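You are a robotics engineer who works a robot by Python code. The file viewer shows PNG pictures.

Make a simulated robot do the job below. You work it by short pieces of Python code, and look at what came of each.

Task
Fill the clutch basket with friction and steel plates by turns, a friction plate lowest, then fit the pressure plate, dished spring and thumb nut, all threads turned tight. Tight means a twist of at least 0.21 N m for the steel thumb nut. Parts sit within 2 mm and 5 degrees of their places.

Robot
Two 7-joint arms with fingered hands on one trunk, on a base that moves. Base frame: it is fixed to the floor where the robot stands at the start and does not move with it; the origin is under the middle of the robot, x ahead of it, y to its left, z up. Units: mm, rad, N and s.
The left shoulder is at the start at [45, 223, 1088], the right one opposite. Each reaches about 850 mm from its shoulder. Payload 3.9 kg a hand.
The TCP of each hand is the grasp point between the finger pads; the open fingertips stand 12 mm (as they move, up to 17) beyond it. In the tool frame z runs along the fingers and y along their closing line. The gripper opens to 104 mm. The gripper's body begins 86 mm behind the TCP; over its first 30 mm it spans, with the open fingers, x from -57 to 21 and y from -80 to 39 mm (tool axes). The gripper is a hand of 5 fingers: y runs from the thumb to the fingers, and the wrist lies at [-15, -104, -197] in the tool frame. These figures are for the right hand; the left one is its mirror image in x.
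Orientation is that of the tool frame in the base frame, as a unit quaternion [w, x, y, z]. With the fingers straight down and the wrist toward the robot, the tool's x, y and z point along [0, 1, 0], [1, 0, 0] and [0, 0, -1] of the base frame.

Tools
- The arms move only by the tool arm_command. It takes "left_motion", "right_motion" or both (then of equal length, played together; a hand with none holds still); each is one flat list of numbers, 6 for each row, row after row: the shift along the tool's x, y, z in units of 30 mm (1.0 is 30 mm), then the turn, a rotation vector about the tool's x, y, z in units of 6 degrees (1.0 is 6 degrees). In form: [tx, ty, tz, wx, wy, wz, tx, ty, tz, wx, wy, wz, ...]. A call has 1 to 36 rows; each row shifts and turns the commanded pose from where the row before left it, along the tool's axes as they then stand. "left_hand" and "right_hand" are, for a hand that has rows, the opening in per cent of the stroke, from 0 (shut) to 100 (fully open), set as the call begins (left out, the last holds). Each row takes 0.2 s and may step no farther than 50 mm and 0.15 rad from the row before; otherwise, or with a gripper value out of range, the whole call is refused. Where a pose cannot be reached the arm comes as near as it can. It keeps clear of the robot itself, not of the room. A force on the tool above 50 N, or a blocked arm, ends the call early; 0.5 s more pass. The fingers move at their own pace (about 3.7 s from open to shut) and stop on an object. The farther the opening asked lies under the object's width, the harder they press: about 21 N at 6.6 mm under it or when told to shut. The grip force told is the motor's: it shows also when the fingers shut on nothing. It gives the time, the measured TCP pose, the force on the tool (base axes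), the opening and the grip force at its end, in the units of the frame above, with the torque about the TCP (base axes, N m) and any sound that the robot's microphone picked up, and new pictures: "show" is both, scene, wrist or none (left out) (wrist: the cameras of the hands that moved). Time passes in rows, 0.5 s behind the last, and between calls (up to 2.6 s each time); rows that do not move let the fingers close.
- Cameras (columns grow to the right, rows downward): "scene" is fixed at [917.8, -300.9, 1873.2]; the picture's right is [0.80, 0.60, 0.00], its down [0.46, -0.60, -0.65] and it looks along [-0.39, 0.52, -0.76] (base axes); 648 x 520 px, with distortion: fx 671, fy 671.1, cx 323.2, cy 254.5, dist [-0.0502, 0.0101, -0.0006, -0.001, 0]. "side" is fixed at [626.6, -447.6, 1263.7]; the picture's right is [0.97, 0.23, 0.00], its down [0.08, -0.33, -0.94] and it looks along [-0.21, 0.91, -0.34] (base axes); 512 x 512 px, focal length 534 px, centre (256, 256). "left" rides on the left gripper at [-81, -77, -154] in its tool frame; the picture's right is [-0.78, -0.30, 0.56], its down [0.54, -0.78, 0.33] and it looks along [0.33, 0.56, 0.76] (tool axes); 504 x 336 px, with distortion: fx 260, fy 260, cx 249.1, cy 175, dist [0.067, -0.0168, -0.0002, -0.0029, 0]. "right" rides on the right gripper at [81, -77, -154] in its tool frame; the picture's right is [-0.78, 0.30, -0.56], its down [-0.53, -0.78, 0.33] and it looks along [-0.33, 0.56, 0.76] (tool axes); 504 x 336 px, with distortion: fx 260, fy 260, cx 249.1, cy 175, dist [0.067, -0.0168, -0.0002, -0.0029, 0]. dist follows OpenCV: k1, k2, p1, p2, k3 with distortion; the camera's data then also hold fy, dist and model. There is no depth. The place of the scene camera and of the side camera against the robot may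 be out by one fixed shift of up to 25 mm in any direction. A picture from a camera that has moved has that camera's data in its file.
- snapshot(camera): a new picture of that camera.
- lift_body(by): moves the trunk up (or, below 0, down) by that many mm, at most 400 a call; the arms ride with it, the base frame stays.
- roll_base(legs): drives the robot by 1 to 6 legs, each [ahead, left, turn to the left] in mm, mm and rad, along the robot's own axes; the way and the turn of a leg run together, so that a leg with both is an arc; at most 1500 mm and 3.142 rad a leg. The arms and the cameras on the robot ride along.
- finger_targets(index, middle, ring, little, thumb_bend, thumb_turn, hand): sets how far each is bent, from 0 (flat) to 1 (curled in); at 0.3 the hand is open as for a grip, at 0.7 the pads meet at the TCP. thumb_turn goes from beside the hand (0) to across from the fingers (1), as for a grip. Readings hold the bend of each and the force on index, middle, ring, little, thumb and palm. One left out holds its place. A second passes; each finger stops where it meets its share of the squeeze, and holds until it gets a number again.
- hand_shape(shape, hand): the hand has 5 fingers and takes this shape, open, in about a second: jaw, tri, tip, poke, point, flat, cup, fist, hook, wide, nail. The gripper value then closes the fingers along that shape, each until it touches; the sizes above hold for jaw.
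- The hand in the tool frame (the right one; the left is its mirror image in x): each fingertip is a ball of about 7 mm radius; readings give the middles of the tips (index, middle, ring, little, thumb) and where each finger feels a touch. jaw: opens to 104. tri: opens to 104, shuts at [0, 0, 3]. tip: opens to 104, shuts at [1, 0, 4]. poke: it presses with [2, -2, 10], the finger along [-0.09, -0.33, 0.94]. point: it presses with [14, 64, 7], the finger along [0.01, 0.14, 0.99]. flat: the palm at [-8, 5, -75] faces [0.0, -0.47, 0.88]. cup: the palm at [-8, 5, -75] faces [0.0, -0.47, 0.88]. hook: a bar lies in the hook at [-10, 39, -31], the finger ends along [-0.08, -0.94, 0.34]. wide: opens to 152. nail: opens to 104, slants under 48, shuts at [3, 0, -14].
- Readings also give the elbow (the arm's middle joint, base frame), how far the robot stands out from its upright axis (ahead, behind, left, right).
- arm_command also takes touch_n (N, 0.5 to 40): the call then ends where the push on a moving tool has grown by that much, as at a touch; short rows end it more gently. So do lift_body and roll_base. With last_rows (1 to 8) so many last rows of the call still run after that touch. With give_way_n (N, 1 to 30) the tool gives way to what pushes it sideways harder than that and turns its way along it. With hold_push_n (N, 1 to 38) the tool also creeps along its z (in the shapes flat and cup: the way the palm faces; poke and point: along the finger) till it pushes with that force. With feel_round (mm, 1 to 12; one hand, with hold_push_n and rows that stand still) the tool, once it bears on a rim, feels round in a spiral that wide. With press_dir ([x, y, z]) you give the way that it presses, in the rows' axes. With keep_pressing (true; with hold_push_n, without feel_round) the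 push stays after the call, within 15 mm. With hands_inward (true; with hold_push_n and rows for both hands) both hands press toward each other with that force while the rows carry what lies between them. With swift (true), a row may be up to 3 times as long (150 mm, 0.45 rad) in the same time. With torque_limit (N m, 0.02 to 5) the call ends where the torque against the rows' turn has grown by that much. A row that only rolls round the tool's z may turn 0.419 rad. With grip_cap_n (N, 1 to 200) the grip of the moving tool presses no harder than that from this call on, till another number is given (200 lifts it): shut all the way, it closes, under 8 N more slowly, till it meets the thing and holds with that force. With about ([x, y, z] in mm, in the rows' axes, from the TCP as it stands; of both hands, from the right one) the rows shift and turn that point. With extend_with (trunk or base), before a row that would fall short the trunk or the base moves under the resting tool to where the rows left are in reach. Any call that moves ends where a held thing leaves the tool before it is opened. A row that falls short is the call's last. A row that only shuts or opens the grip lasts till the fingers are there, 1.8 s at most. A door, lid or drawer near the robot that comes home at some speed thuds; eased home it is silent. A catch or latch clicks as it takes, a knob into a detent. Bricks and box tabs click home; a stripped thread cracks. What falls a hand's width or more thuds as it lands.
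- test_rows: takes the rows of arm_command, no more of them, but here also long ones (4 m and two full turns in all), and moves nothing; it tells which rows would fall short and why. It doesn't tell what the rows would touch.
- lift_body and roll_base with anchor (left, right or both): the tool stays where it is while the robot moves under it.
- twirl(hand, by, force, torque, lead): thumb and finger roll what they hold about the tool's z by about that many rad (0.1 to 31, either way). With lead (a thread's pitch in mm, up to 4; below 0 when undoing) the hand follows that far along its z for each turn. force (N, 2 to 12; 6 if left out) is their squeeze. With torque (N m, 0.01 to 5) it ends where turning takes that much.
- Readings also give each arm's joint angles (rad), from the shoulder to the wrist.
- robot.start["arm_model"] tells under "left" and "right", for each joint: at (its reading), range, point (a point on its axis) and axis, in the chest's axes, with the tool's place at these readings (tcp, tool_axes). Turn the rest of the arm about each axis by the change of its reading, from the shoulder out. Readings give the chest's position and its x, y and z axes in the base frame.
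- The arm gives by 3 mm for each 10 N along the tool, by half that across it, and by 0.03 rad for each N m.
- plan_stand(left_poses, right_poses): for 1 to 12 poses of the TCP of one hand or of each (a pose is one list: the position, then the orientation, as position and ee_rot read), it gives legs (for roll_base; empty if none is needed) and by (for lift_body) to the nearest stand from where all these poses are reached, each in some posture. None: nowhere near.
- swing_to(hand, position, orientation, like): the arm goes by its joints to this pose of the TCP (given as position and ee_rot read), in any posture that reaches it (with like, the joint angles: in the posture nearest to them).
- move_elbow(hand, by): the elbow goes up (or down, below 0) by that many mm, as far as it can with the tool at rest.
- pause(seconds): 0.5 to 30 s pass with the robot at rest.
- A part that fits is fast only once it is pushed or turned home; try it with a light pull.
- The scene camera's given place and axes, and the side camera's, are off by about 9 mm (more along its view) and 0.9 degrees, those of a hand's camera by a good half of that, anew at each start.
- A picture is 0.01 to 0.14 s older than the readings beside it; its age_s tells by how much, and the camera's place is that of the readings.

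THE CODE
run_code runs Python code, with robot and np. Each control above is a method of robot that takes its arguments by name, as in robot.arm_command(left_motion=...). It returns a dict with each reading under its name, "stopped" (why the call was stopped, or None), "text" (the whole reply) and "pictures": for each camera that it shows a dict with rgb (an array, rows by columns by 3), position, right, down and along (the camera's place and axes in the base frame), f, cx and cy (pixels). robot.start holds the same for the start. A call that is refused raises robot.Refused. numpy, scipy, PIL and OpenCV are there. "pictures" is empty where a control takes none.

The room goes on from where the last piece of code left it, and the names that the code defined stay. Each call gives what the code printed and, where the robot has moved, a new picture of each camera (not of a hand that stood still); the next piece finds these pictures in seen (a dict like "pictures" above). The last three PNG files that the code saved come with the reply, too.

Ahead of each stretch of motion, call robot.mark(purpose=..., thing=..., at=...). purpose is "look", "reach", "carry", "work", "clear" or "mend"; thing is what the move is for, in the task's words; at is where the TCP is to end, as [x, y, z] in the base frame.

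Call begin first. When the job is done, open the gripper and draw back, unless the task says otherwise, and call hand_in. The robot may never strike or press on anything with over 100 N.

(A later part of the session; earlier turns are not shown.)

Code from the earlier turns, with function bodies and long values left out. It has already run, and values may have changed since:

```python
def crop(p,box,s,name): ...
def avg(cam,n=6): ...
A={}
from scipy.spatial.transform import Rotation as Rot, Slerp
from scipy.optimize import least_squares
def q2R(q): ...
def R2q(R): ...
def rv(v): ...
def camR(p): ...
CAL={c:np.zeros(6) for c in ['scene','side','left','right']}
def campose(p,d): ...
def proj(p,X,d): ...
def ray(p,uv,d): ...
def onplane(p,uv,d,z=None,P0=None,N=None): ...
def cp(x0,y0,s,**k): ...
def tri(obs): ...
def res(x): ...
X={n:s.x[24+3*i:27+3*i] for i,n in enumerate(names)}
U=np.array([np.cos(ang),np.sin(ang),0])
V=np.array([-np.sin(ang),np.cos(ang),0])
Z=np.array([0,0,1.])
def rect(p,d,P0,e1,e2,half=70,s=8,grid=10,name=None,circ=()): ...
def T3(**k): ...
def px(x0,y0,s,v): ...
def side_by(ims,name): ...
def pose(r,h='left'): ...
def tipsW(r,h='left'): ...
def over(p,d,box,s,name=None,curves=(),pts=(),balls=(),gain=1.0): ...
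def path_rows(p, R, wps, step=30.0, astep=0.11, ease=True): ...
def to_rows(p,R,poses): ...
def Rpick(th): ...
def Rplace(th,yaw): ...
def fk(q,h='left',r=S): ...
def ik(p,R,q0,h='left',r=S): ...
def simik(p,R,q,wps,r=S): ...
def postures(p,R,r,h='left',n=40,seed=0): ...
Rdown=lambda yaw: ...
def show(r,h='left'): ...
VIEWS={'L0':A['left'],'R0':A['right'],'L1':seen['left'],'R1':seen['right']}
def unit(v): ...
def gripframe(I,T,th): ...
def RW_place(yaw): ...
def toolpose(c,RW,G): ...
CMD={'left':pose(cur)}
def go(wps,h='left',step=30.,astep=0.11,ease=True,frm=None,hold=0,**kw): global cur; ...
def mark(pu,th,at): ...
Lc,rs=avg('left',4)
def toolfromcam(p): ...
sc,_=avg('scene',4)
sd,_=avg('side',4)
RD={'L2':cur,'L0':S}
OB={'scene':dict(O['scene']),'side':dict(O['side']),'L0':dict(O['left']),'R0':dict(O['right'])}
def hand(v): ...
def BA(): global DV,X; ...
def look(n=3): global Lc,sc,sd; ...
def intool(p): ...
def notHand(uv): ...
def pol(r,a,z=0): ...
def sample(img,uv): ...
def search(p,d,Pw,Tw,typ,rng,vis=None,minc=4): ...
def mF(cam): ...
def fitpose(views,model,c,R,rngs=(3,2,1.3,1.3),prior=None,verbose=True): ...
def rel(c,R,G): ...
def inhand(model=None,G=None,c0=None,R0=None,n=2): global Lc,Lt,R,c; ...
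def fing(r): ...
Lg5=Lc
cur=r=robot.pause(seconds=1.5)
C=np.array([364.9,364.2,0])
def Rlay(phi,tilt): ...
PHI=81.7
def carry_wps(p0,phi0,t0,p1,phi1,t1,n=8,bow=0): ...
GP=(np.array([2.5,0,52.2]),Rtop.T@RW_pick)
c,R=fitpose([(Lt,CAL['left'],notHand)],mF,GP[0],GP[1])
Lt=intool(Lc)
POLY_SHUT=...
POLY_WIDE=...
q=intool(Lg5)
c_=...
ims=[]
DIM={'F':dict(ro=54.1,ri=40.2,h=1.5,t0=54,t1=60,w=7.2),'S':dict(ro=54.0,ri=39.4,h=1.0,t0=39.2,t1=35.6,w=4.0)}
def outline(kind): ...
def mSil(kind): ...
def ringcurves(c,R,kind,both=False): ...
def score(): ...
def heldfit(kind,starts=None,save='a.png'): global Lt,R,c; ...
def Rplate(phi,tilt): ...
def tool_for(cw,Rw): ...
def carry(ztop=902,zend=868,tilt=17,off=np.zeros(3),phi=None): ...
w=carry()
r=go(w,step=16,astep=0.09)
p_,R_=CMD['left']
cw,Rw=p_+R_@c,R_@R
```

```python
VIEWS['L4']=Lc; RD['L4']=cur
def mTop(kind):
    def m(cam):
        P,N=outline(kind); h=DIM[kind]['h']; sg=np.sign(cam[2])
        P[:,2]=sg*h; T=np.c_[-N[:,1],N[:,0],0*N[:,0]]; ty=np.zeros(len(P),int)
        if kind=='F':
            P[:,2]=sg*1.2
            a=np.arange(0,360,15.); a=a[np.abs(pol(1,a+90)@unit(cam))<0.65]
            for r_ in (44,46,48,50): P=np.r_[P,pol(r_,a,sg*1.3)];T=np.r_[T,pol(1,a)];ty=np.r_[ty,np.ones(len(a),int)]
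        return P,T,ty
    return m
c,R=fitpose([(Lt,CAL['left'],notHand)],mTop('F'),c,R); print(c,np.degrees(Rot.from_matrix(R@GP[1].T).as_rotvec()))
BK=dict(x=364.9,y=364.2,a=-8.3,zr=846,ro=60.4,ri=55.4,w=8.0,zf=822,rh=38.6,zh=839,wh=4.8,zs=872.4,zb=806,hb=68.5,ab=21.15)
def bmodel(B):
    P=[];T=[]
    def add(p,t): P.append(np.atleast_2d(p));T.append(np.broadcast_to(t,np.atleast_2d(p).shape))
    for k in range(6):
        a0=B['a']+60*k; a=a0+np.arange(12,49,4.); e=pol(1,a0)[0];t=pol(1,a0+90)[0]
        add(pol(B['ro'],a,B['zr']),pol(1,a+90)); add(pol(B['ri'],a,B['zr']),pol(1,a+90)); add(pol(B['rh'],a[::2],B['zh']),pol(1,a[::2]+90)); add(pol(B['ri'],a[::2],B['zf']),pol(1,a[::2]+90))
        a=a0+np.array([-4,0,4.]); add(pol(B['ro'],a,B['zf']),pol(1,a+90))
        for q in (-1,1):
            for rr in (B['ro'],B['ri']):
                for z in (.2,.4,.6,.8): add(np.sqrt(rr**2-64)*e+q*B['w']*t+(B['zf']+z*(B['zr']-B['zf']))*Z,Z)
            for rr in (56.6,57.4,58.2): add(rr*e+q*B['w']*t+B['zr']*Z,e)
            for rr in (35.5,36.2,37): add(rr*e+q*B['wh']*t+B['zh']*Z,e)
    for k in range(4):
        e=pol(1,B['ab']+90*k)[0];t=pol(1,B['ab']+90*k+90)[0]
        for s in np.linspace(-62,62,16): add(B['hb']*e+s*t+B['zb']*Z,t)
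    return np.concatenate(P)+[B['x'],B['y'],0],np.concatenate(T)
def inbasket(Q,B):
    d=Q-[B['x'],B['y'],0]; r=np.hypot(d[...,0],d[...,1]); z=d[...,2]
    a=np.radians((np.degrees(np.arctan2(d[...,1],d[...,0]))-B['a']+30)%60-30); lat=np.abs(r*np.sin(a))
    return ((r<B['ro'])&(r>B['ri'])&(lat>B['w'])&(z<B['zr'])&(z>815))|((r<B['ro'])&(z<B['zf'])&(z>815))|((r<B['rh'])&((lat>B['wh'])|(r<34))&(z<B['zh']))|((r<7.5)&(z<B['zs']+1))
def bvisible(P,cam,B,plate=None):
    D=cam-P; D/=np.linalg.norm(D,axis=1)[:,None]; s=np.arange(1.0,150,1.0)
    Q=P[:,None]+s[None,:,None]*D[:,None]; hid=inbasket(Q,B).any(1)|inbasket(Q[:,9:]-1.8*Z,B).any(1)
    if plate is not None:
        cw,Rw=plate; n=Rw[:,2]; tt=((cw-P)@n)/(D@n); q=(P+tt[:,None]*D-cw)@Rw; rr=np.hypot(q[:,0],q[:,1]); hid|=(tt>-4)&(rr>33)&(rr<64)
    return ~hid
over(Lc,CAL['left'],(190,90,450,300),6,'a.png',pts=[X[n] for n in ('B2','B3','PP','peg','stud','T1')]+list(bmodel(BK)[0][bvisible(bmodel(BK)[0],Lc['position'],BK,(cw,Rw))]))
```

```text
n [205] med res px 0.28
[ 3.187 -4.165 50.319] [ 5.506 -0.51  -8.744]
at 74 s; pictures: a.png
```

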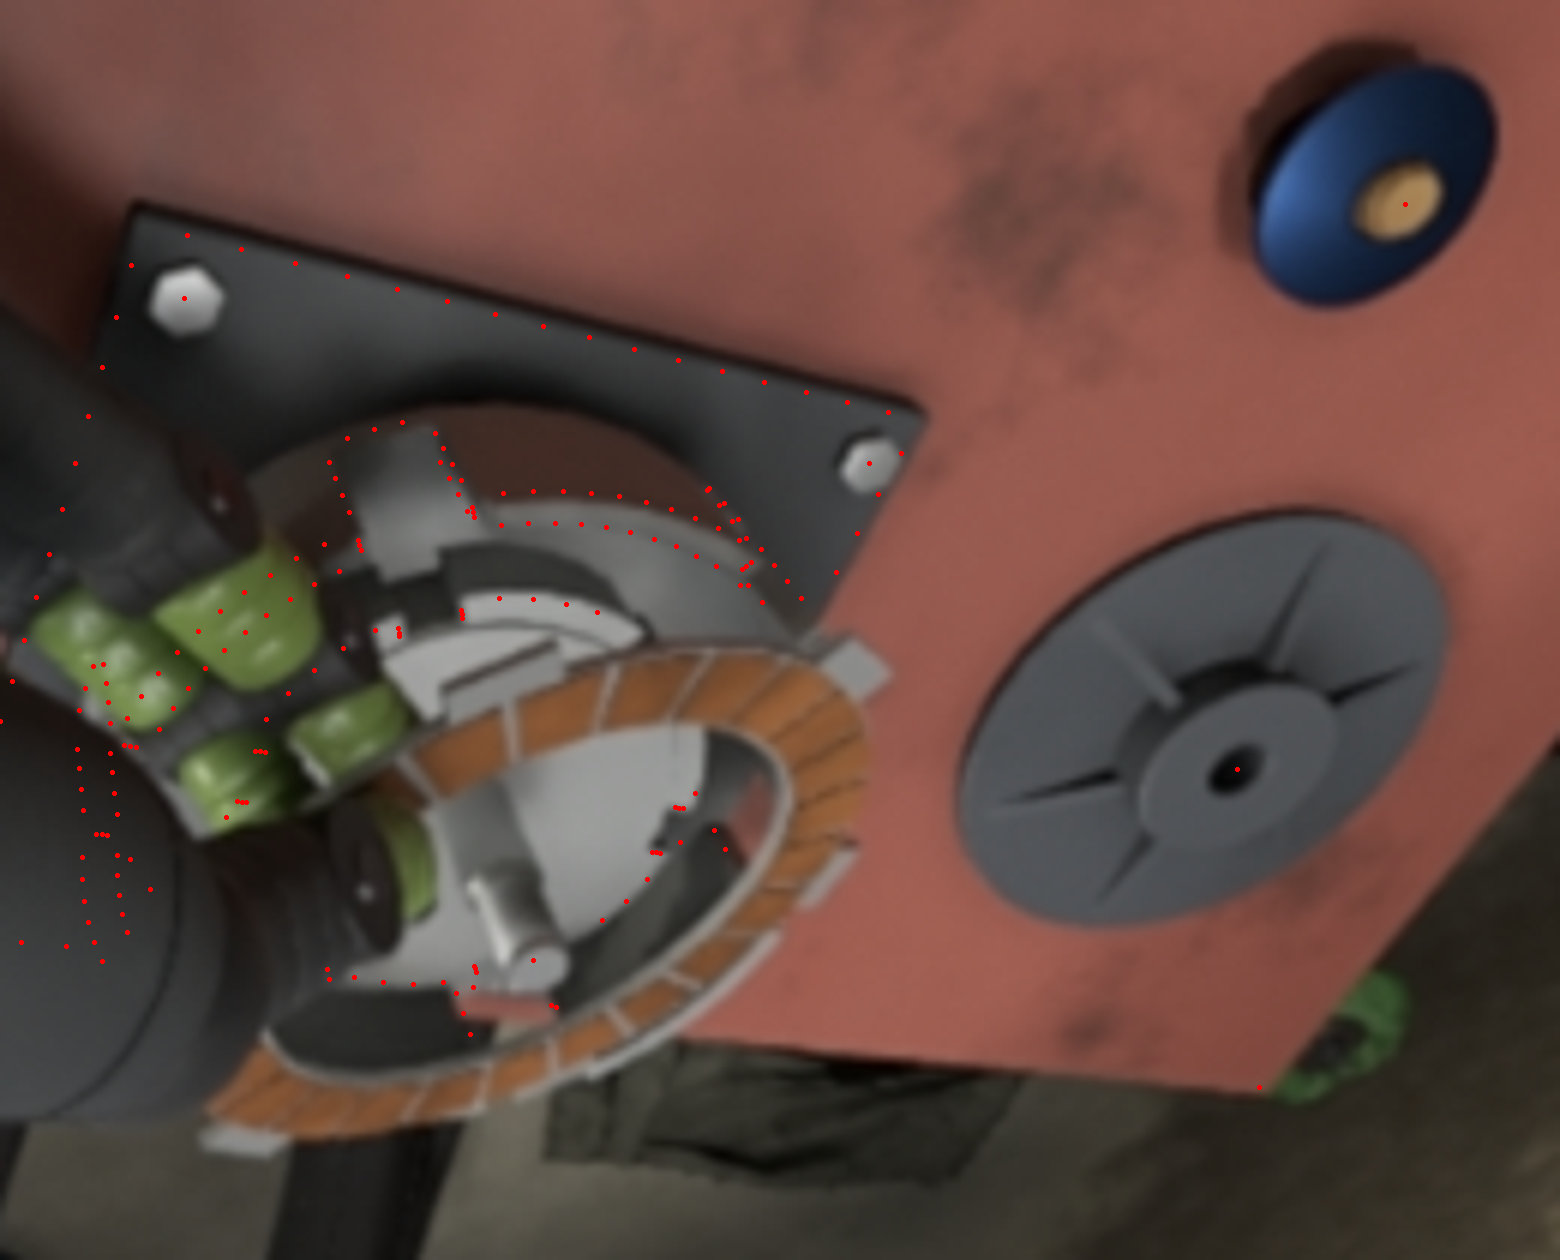

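```python
import io,contextlib
OB['L4']=cp(190,90,6,B3=(186,303),B2=(872,468),PP=(1236,769),peg=(1404,203),stud=(540,970),T1=(1272,1094))
with contextlib.redirect_stdout(io.StringIO()) as f_: BA()
print('\n'.join(l for l in f_.getvalue().split('\n') if l.split(' ')[0] in ('scene','side','left','L0','L2','L4','B2','B3','PP','peg','stud','T1','nut')))
_bm=bmodel
def bmodel2(B,cam):
    P,T=_bm(B); P=P.copy(); i=np.arange(len(P)-64,len(P)); N=np.c_[T[i,1],-T[i,0],0*i]
    P[i,2]=np.where(((cam-P[i])*N).sum(1)>0,B['zt'],B['zb']); return P,T
BK.update(hb=70.0,zt=X['T1'][2],x=X['stud'][0],y=X['stud'][1])
LM=('B1','B2','B3','B4','PP','peg','stud','T1')
bv=['scene','side','L0','L4']; DD={v:CAL[hand(v)]+DV.get(v,0) for v in bv}; D0={v:DD[v].copy() for v in bv}
keys=['x','y','a','zr','ro','ri','w','zf','rh','zh','wh','zb','hb','ab']
for rng in (2,1.3,1.0):
    M={}
    for v in bv:
        cam=campose(VIEWS[v],DD[v])[1]; P_,T_=bmodel2(BK,cam); m,n,ok,cc=search(VIEWS[v],DD[v],P_,T_,np.zeros(len(P_)),rng,notHand if v=='L4' else None,minc=10); ok&=bvisible(P_,cam,BK,(cw,Rw) if v=='L4' else None); M[v]=(cam,m,n,ok)
    def f(x):
        B=dict(BK,**dict(zip(keys,x))); out=[]
        for i,v in enumerate(bv):
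            d=x[len(keys)+6*i:][:6]; cam,m,n,ok=M[v]; P_=bmodel2(B,cam)[0]
            out+=[((proj(VIEWS[v],P_[ok],d)-m[ok])*n[ok]).sum(1)/.3,(d-D0[v])/np.r_[[1.5]*3,[.002]*3]]
            ns=[q for q in LM if q in OB[v]]; out.append((proj(VIEWS[v],np.array([X[q] for q in ns]),d)-[OB[v][q] for q in ns]).ravel()/.3)
        return np.concatenate(out)
    s=least_squares(f,np.r_[[BK[k] for k in keys],np.concatenate([DD[v] for v in bv])],loss='cauchy',f_scale=1.5,x_scale='jac')
    BK.update(zip(keys,map(float,s.x)))
    for i,v in enumerate(bv): DD[v]=s.x[len(keys)+6*i:][:6]
print({k:round(float(v),2) for k,v in BK.items()},np.median(abs(s.fun))*.3)
for v in bv: print(v,M[v][3].sum(),(DD[v]-D0[v])[:3],np.degrees((DD[v]-D0[v])[3:]))
C=np.array([BK['x'],BK['y'],0]); PHI=BK['a']+90
def describe(cw,Rw,tag=''):
    d=-pol(1,PHI)[0]; l=pol(1,PHI+90)[0]; n=-Rw[:,2]
    ax=np.cross(n,Z); Rf=rv(unit(ax)*np.arcsin(np.linalg.norm(ax)))@Rw
    yaw=(np.degrees(np.arctan2(Rf[1,1],Rf[0,1]))-BK['a']+30)%60-30
    print(tag,'far %.2f lat %.2f z %.2f tilt %.2f roll %.2f yaw %.2f'%((cw-C)@d,(cw-C)@l,cw[2],np.degrees(np.arcsin(n@d)),np.degrees(np.arcsin(n@l)),yaw))
c1,R1=fitpose([(Lc,DD['L4'],notHand)],mTop('F'),cw+[1.5,0,0],Rw); describe(c1,R1,'hand')
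c2,R2=fitpose([(sc,DD['scene'],None),(sd,DD['side'],None)],mTop('F'),c1,R1,rngs=(1.5,1,1)); describe(c2,R2,'fixed')
c3,R3=fitpose([(Lc,DD['L4'],notHand),(sc,DD['scene'],None),(sd,DD['side'],None)],mTop('F'),c1,R1,rngs=(1.5,1,1)); describe(c3,R3,'all')
side_by([over(sc,DD['scene'],(280,220,355,300),11,curves=ringcurves(c3,R3,'F'),gain=1.),over(sd,DD['side'],(170,265,245,345),11,curves=ringcurves(c3,R3,'F'),gain=1.)],'c.png')
over(Lc,DD['L4'],(200,170,370,310),9,'a.png',curves=ringcurves(c3,R3,'F'),pts=list(bmodel(BK)[0][M['L4'][3]]))
```

```text
scene [ 6.462 -3.333 -1.404] [-0.107 -1.2    0.102]
side [15.841 -1.402 -0.766] [-0.292  0.068 -0.179]
left [-1.078 -0.681  1.112] [ 0.009  0.78  -0.01 ]
L0 [ 0.838 -0.157 -0.198] [-0.031  0.08  -0.075]
L2 [-0.813  0.139  0.438] [-0.067  0.086 -0.042]
L4 [-0.169 -0.075 -0.083] [ 0.104 -0.033  0.119]
B2 [443.  329.6 810.2] [532.1 147.5] [0.  0.1] [ 0.1 -0. ] [0.2 0.1] [-0.  -0.1]
B3 [399.7 442.6 810.2] [532.5 268.6] [0.2 0. ] [-0.1  0.1] [-0.   0.1] [-0.   0.1]
PP [442.1 208.5 812.4] [487.6  34.9] [ 0.1 -0. ] [-0.1  0.4] [-0.2  0. ] [-0.3  0.2] [0.4 0.1]
T1 [383.5  82.1 797.8] [387.3 -61.8] [-0.7  0.2] [ 0.2 -0.3] [ 0.1 -0.2] [-0.3 -0.1]
nut [770.7 378.1 813.3] [855.2  74.5] [0.1 0.1] [-0.2  0. ] [ 0.1 -0.1]
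peg [525.7 297.5 818.5] [597.6  87.8] [ 0.1 -0.1] [-0.1  0.4] [-0.2 -0.1] [-0.1  0. ] [0.1 0.1]
stud [365.2 364.1 873.1] [472.  207.8] [-0.2 -0.4] [-0.3  0.1] [-0.  -0.4] [-0.1 -0.1]
{'x': 365.04, 'y': 364.41, 'a': -8.9, 'zr': 846.12, 'ro': 60.03, 'ri': 55.37, 'w': 7.89, 'zf': 821.41, 'rh': 39.06, 'zh': 836.62, 'wh': 4.62, 'zs': 872.4, 'zb': 805.23, 'hb': 70.48, 'ab': 21.14, 'zt': 797.84} 0.18874220682957962
scene 351 [-0.    -0.124 -1.132] [-0.031 -0.018 -0.018]
side 306 [ 0.162 -0.026 -1.459] [-0.066 -0.037 -0.113]
L0 382 [0.468 0.81  0.871] [0.064 0.014 0.002]
L4 94 [-0.736  0.236  0.589] [0.183 0.145 0.128]
  n [146] med res px 0.34
hand far 1.69 lat -2.49 z 863.33 tilt 14.43 roll 0.27 yaw 2.02
  n [324, 283] med res px 0.28
fixed far -0.42 lat -2.59 z 863.05 tilt 16.91 roll 1.55 yaw 2.37
  n [185, 324, 282] med res px 0.28
all far -0.05 lat -2.85 z 863.47 tilt 16.65 roll 1.50 yaw 2.37
at 74 s; pictures: c.png, a.png
```

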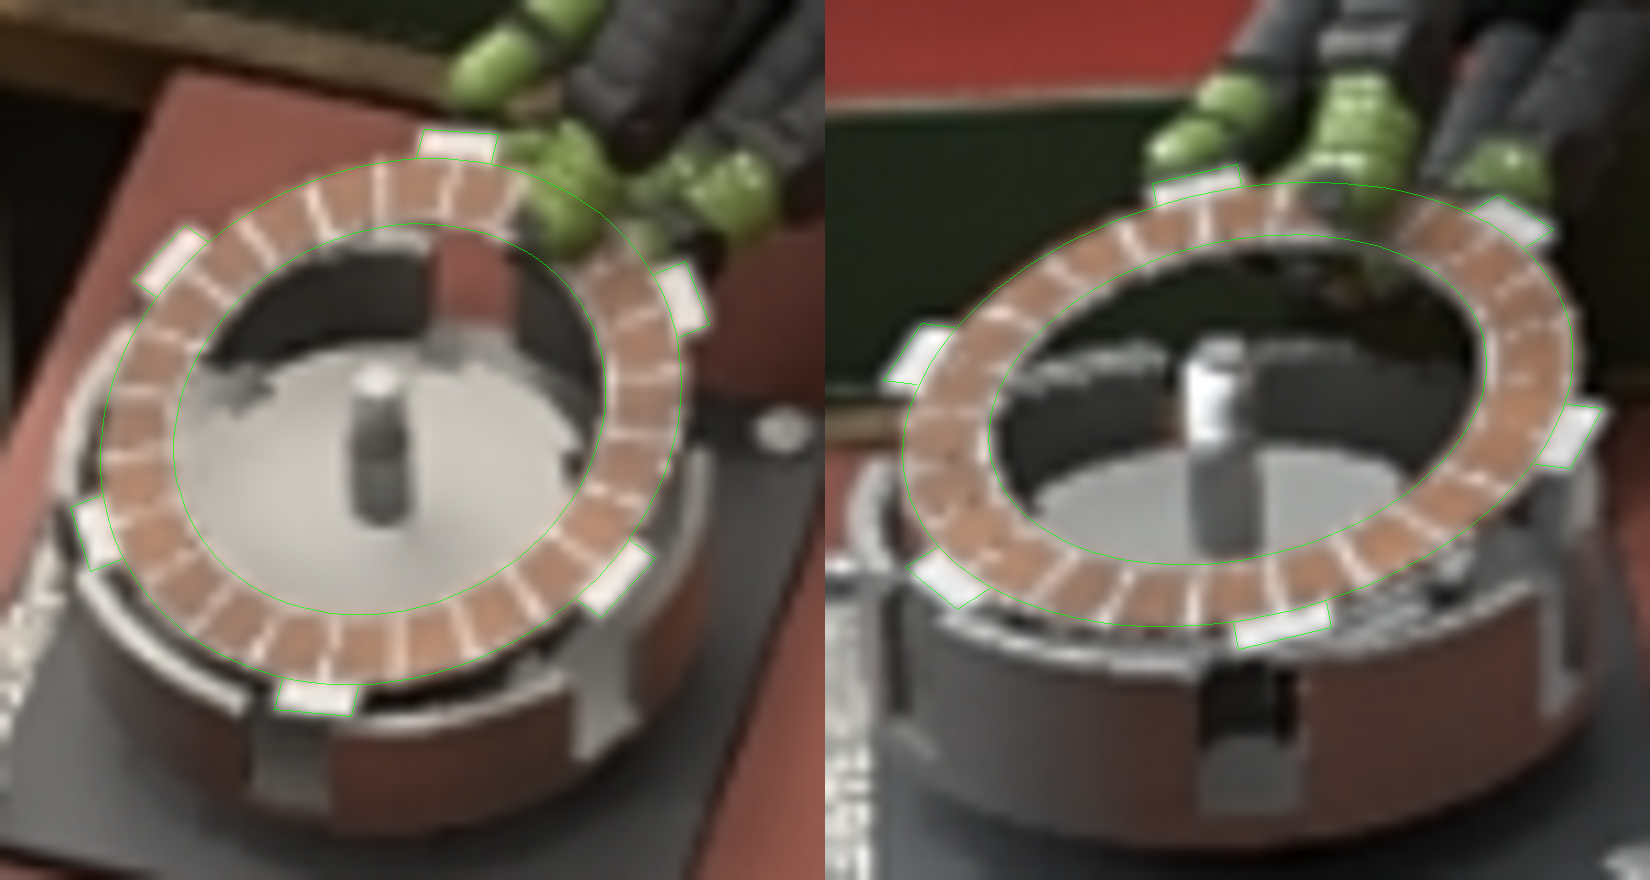

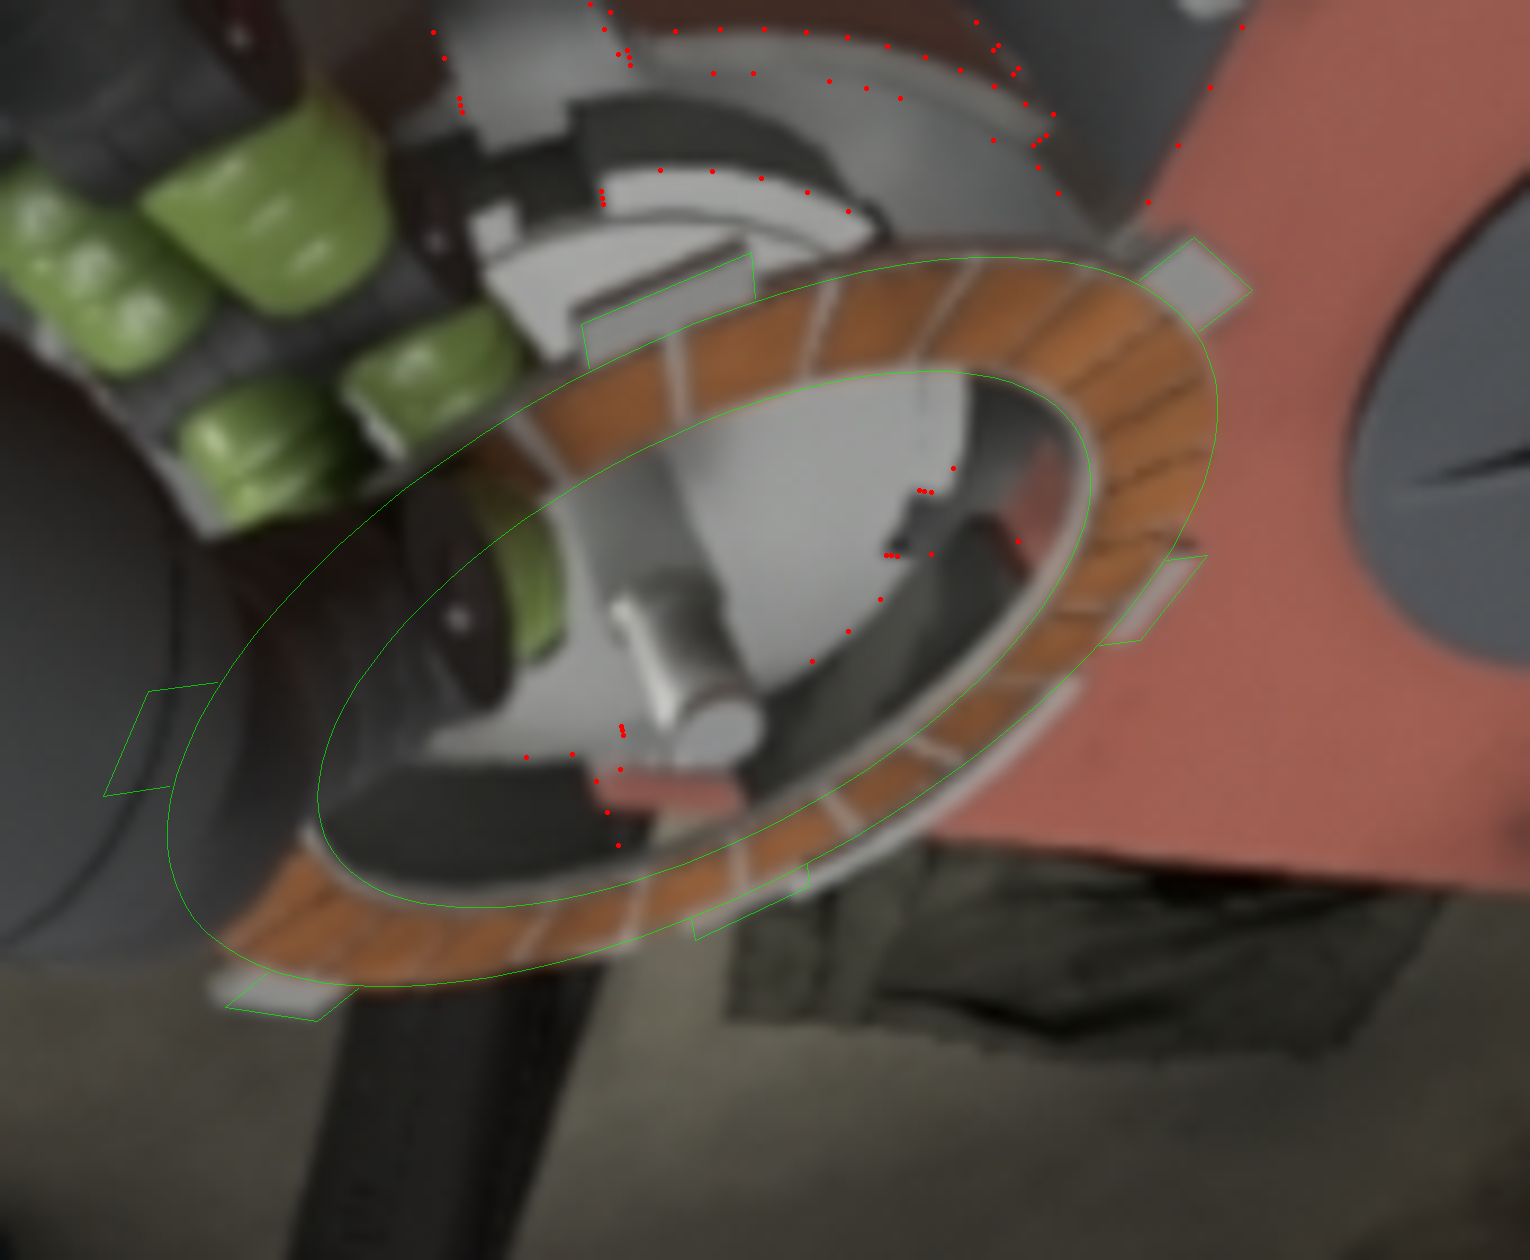

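```python
def scaled(m,k): return lambda cam:(lambda P,T,ty:(P*k,T,ty))(*m(cam))
def t2w(p,d,c,R):
    Rt,tt=campose(intool(p),CAL['left']); Rw_,tw=campose(p,d); Q=Rw_@Rt.T; return tw+Q@(c-tt),Q@R
for k in (1.0,1.007,1.014):
    c_,R_=fitpose([(Lt,CAL['left'],notHand)],scaled(mTop('F'),k),c+(k-1)*(c-Lt['position']),R,verbose=False); print(k,c_); describe(*t2w(Lc,DD['L4'],c_,R_),'hand')
    c2,R2=fitpose([(sc,DD['scene'],None),(sd,DD['side'],None)],scaled(mTop('F'),k),c3,R3,rngs=(1.5,1,1),verbose=False); fitpose.c,fitpose.R=c2,R2; describe(c2,R2,'fixed %d'%score())
c_,R_=fitpose([(Lt,CAL['left'],notHand)],mTop('F'),c,R)
rect(Lt,CAL['left'],c_-1.2*R_[:,2],R_[:,1],R_[:,0],68,10,grid=0,name='a.png',circ=(40.2,54.1,60))
over(Lt,CAL['left'],(200,170,370,310),9,'b.png',curves=ringcurves(c_,R_,'F'))
```

```text
1.0 [ 3.039 -4.022 50.34 ]
hand far -0.77 lat -2.86 z 863.91 tilt 16.65 roll 1.64 yaw 1.96
fixed 459 far -0.42 lat -2.60 z 863.06 tilt 16.89 roll 1.55 yaw 2.36
1.007 [ 3.645 -3.501 51.83 ]
hand far 0.39 lat -2.41 z 862.77 tilt 16.64 roll 1.63 yaw 1.96
fixed 458 far -0.37 lat -2.65 z 863.12 tilt 16.78 roll 1.81 yaw 2.32
1.014 [ 4.219 -3.009 53.235]
hand far 1.49 lat -1.99 z 861.69 tilt 16.64 roll 1.63 yaw 1.96
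fixed 460 far -0.41 lat -2.66 z 863.11 tilt 16.65 roll 2.11 yaw 2.24
  n [205] med res px 0.29
at 74 s; pictures: a.png, b.png
```

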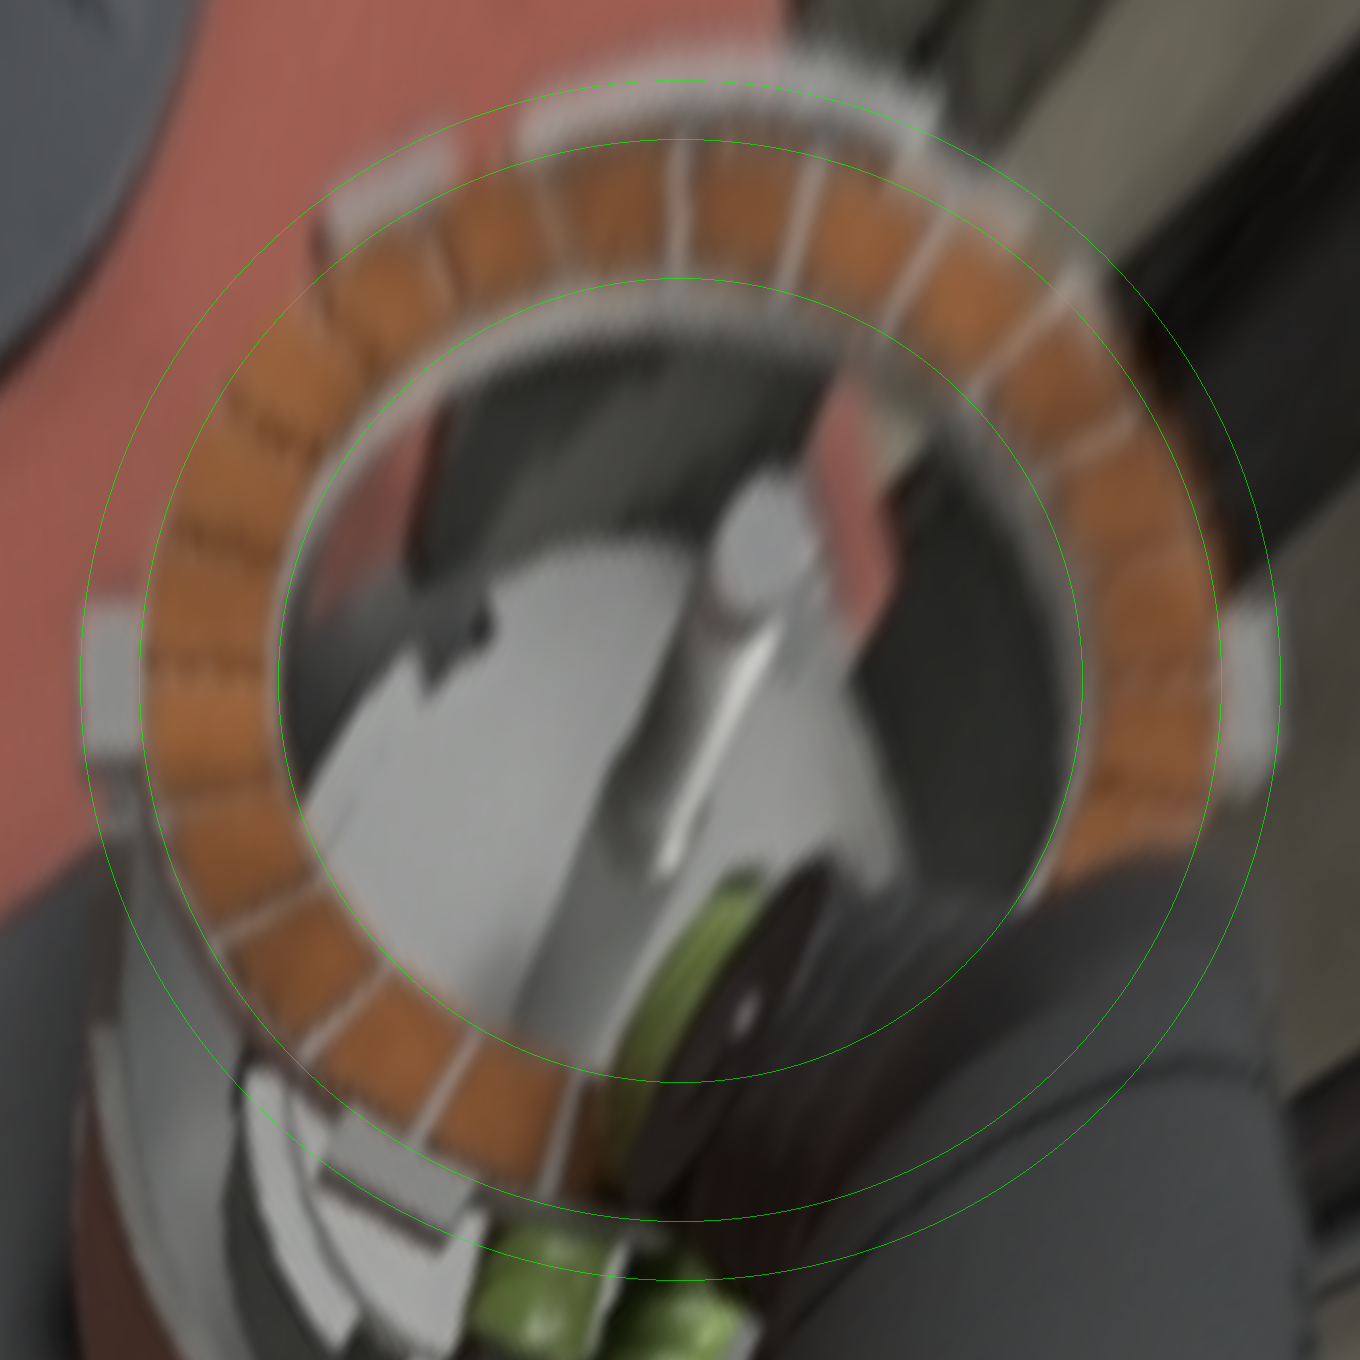

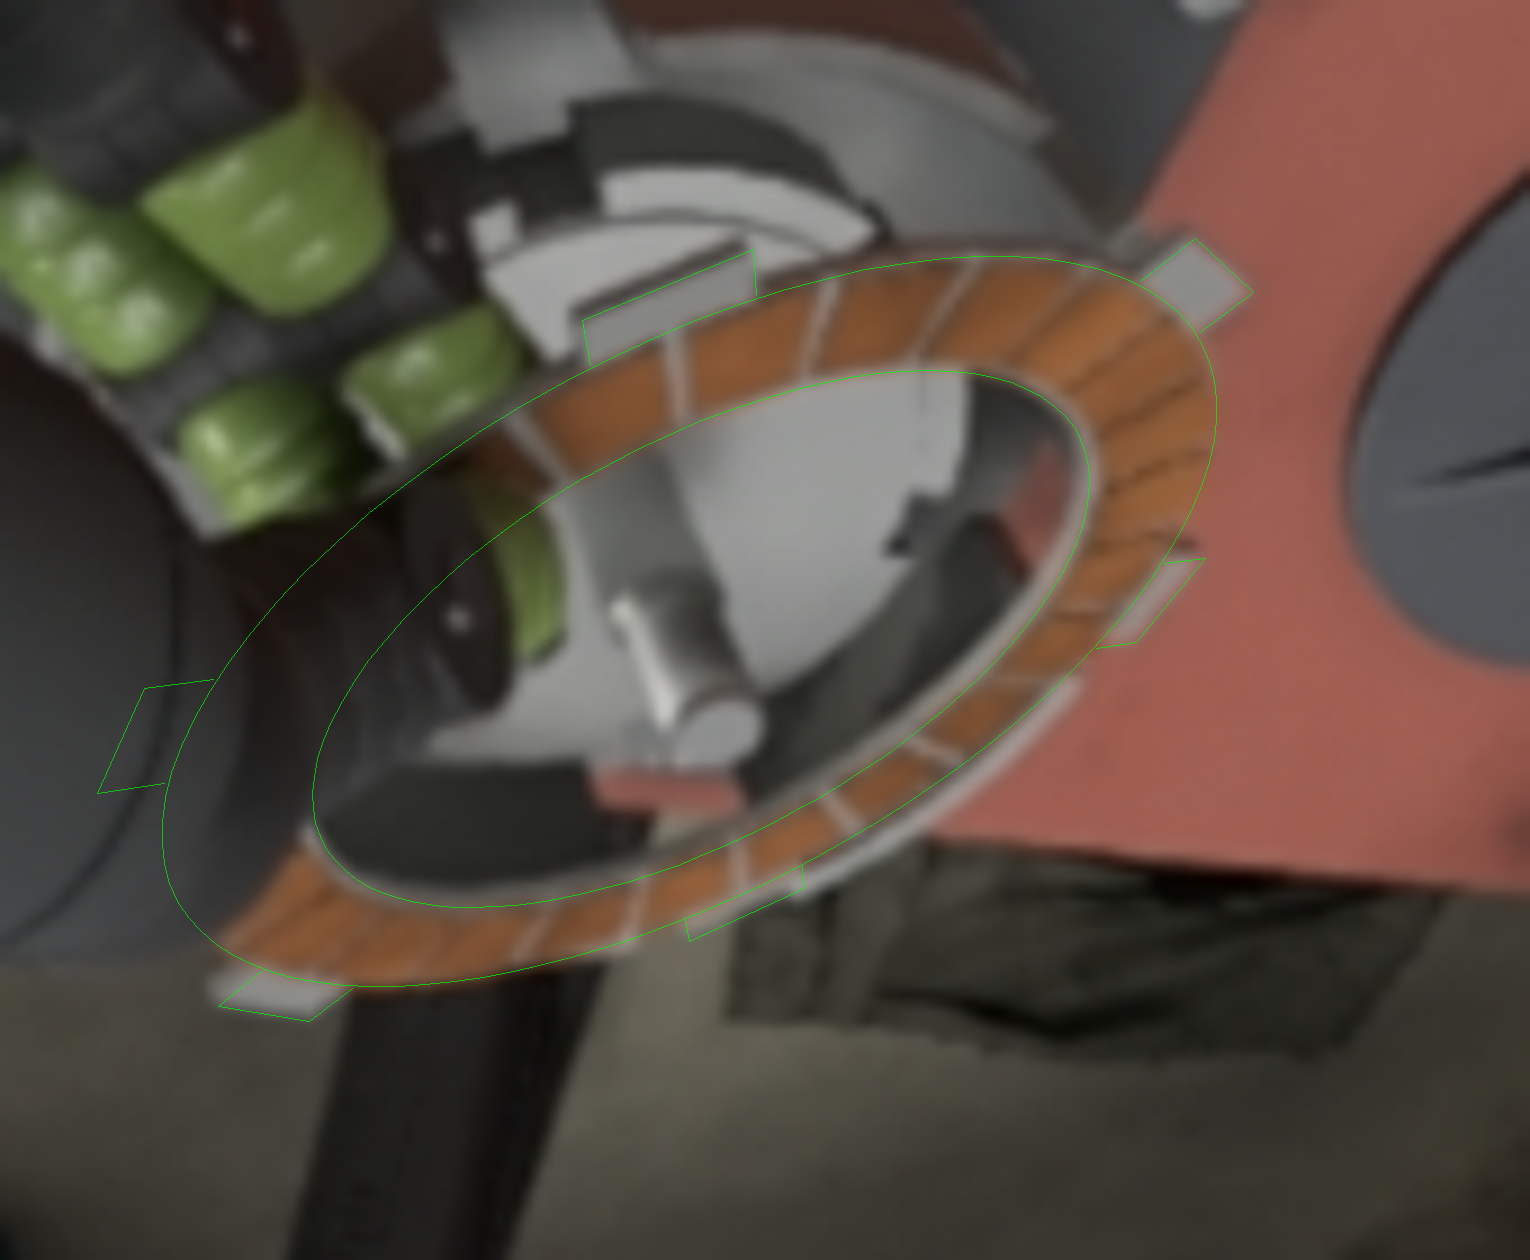

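```python
DF=-pol(1,PHI)[0]; DL=pol(1,PHI+90)[0]
def meas(kind,c0,R0,n=3,save='c.png',rngs=(2.5,1.5,1,1)):
    global sc,sd,cw,Rw
    sc,_=avg('scene',n); sd,_=avg('side',n)
    cw,Rw=fitpose([(sc,DD['scene'],None),(sd,DD['side'],None)],mTop(kind),c0,R0,rngs=rngs,verbose=False); fitpose.c,fitpose.R=cw,Rw; describe(cw,Rw,'  fixed %d'%score())
    if save: pics(kind,save)
def pics(kind=None,save='c.png'):
    cu=ringcurves(cw,Rw,kind) if kind else ()
    side_by([over(sc,DD['scene'],(280,222,355,302),11,curves=cu),over(sd,DD['side'],(170,270,245,350),11,curves=cu)],save)
def plate_to(ct,Rt):
    p,Q=CMD['left']; dR=Rt@Rw.T; return ct+dR@(p-cw),dR@Q
cw,Rw=c3,R3
ct,Rt=C+1.4*DF+859*Z,Rplate(PHI,15.5)
w=plate_to(ct,Rt); mark('carry','friction plate',w[0]-6*Z)
r=go([(w[0]+3.5*Z,w[1]),w],step=2,astep=0.02,hold=2); fing(r)
meas('F',ct,Rt)
```

```text
t 76.0 stop None pos [376.2 411.  877.2] err [1.459 1.647 0.166] deg [ 0.09 -0.34 -0.01] F [2.48, 5.95, 1.6] elbow [69.4, 516.7, 1065.7]
  * left_touch [[-3.9, 3.6, 4.0], [9.5, 1.3, 3.7], [26.7, -2.2, -1.1], None, [1.5, 0.1, 2.8]]
  * left joints allow a turn about the tool's z of [2.094, -0.873]
  w 0.0 ff [13.8, 5.5, 1.7, 0.1, 20.9, 0.1] tips [[-4.5, 7.3, 4.3], [11.1, 6.0, 4.4], [0.4, -4.8, 2.3]] touch [[-3.9, 3.6, 4.0], [9.5, 1.3, 3.7], [26.7, -2.2, -1.1], None, [1.5, 0.1, 2.8]] tq [-0.01, -0.05, 0.06]
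  fixed 440 far -1.38 lat -1.99 z 860.47 tilt 15.24 roll -1.19 yaw 3.11
at 76 s; pictures: scene, left, side, c.png
```

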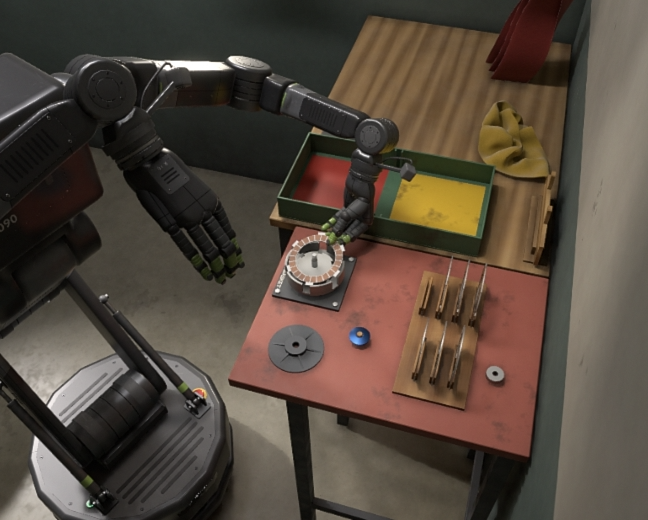

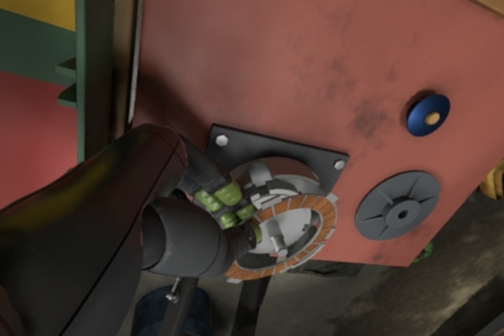

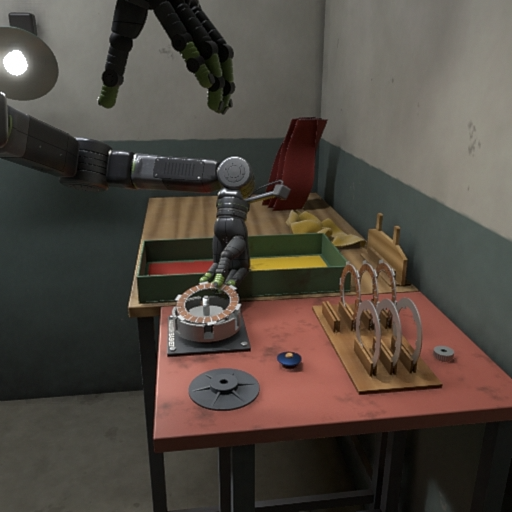

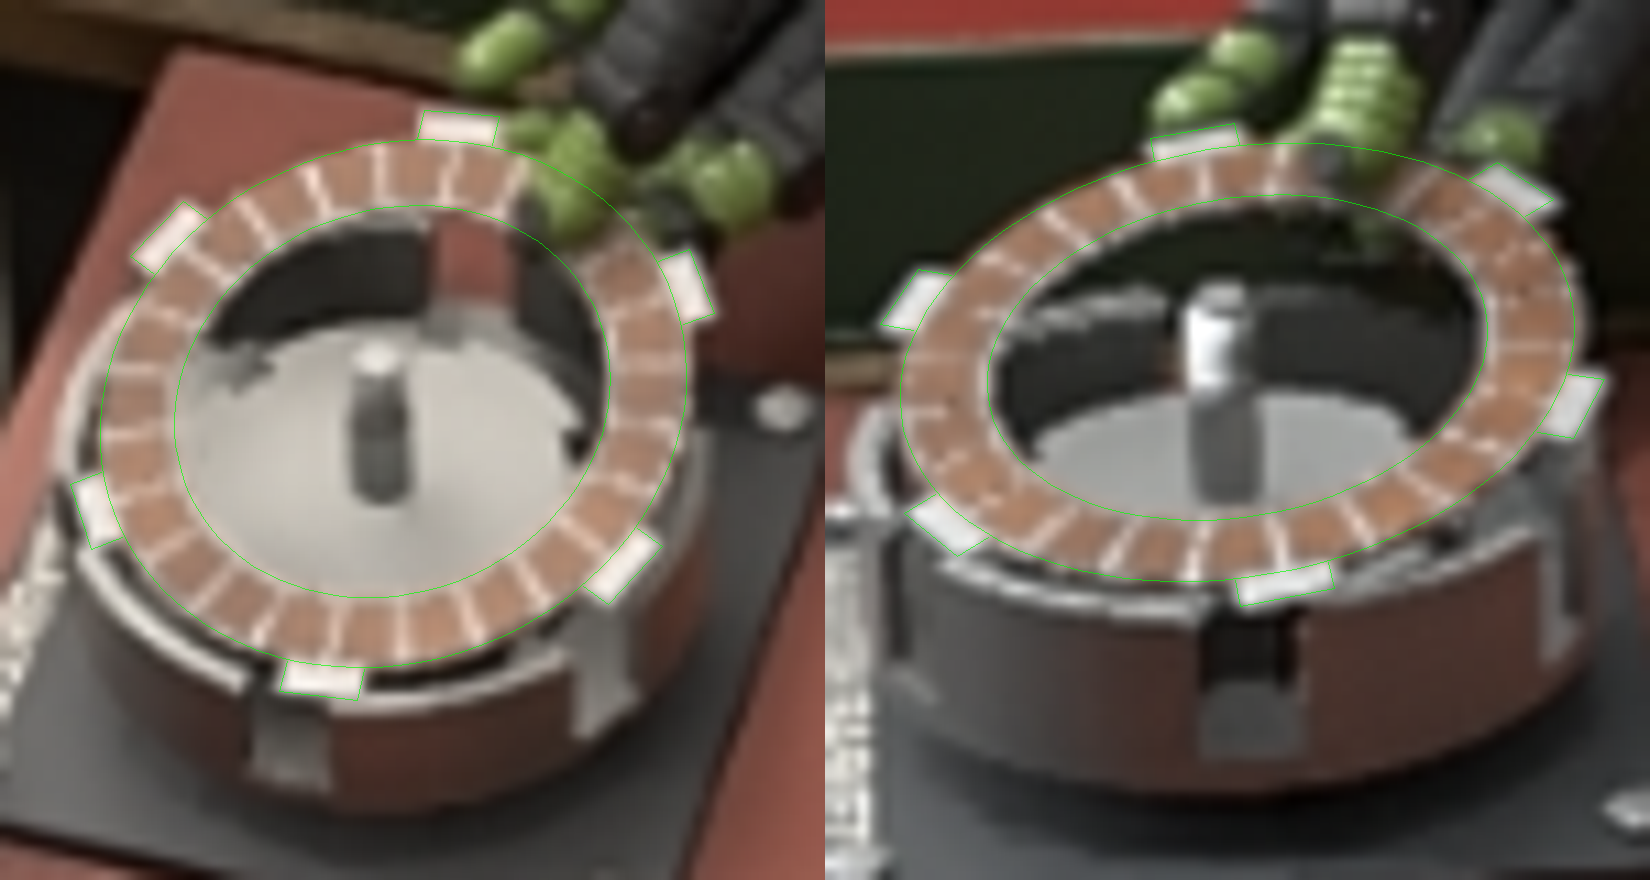

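```python
mark('mend','friction plate',CMD['left'][0]+5*Z)
r=go([(CMD['left'][0]+6*Z,CMD['left'][1])],step=3,hold=3); fing(r)
meas('F',cw+4.5*Z+1.5*DF,Rw)
```

```text
t 77.3 stop None pos [375.7 411.3 881.9] err [ 0.959  1.947 -1.134] deg [ 0.09 -0.27  0.09] F [1.5, 2.82, 0.55] elbow [67.8, 517.3, 1066.8]
  * left_touch [[-4.6, 2.7, 4.2], [10.2, 1.5, 3.1], [27.6, -1.4, 0.1], None, [0.7, 0.3, 2.8]]
  * left joints allow a turn about the tool's z of [2.269, -0.873]
  w 0.0 ff [13.6, 5.4, 1.3, 0.0, 19.9, 0.0] tips [[-4.5, 7.3, 4.3], [11.1, 6.0, 4.4], [0.4, -4.8, 2.3]] touch [[-4.6, 2.7, 4.2], [10.2, 1.5, 3.1], [27.6, -1.4, 0.1], None, [0.7, 0.3, 2.8]] tq [0.03, -0.01, 0.0]
  fixed 458 far -0.54 lat -1.94 z 863.36 tilt 17.99 roll -0.96 yaw 3.27
at 77 s; pictures: scene, left, side, c.png
```

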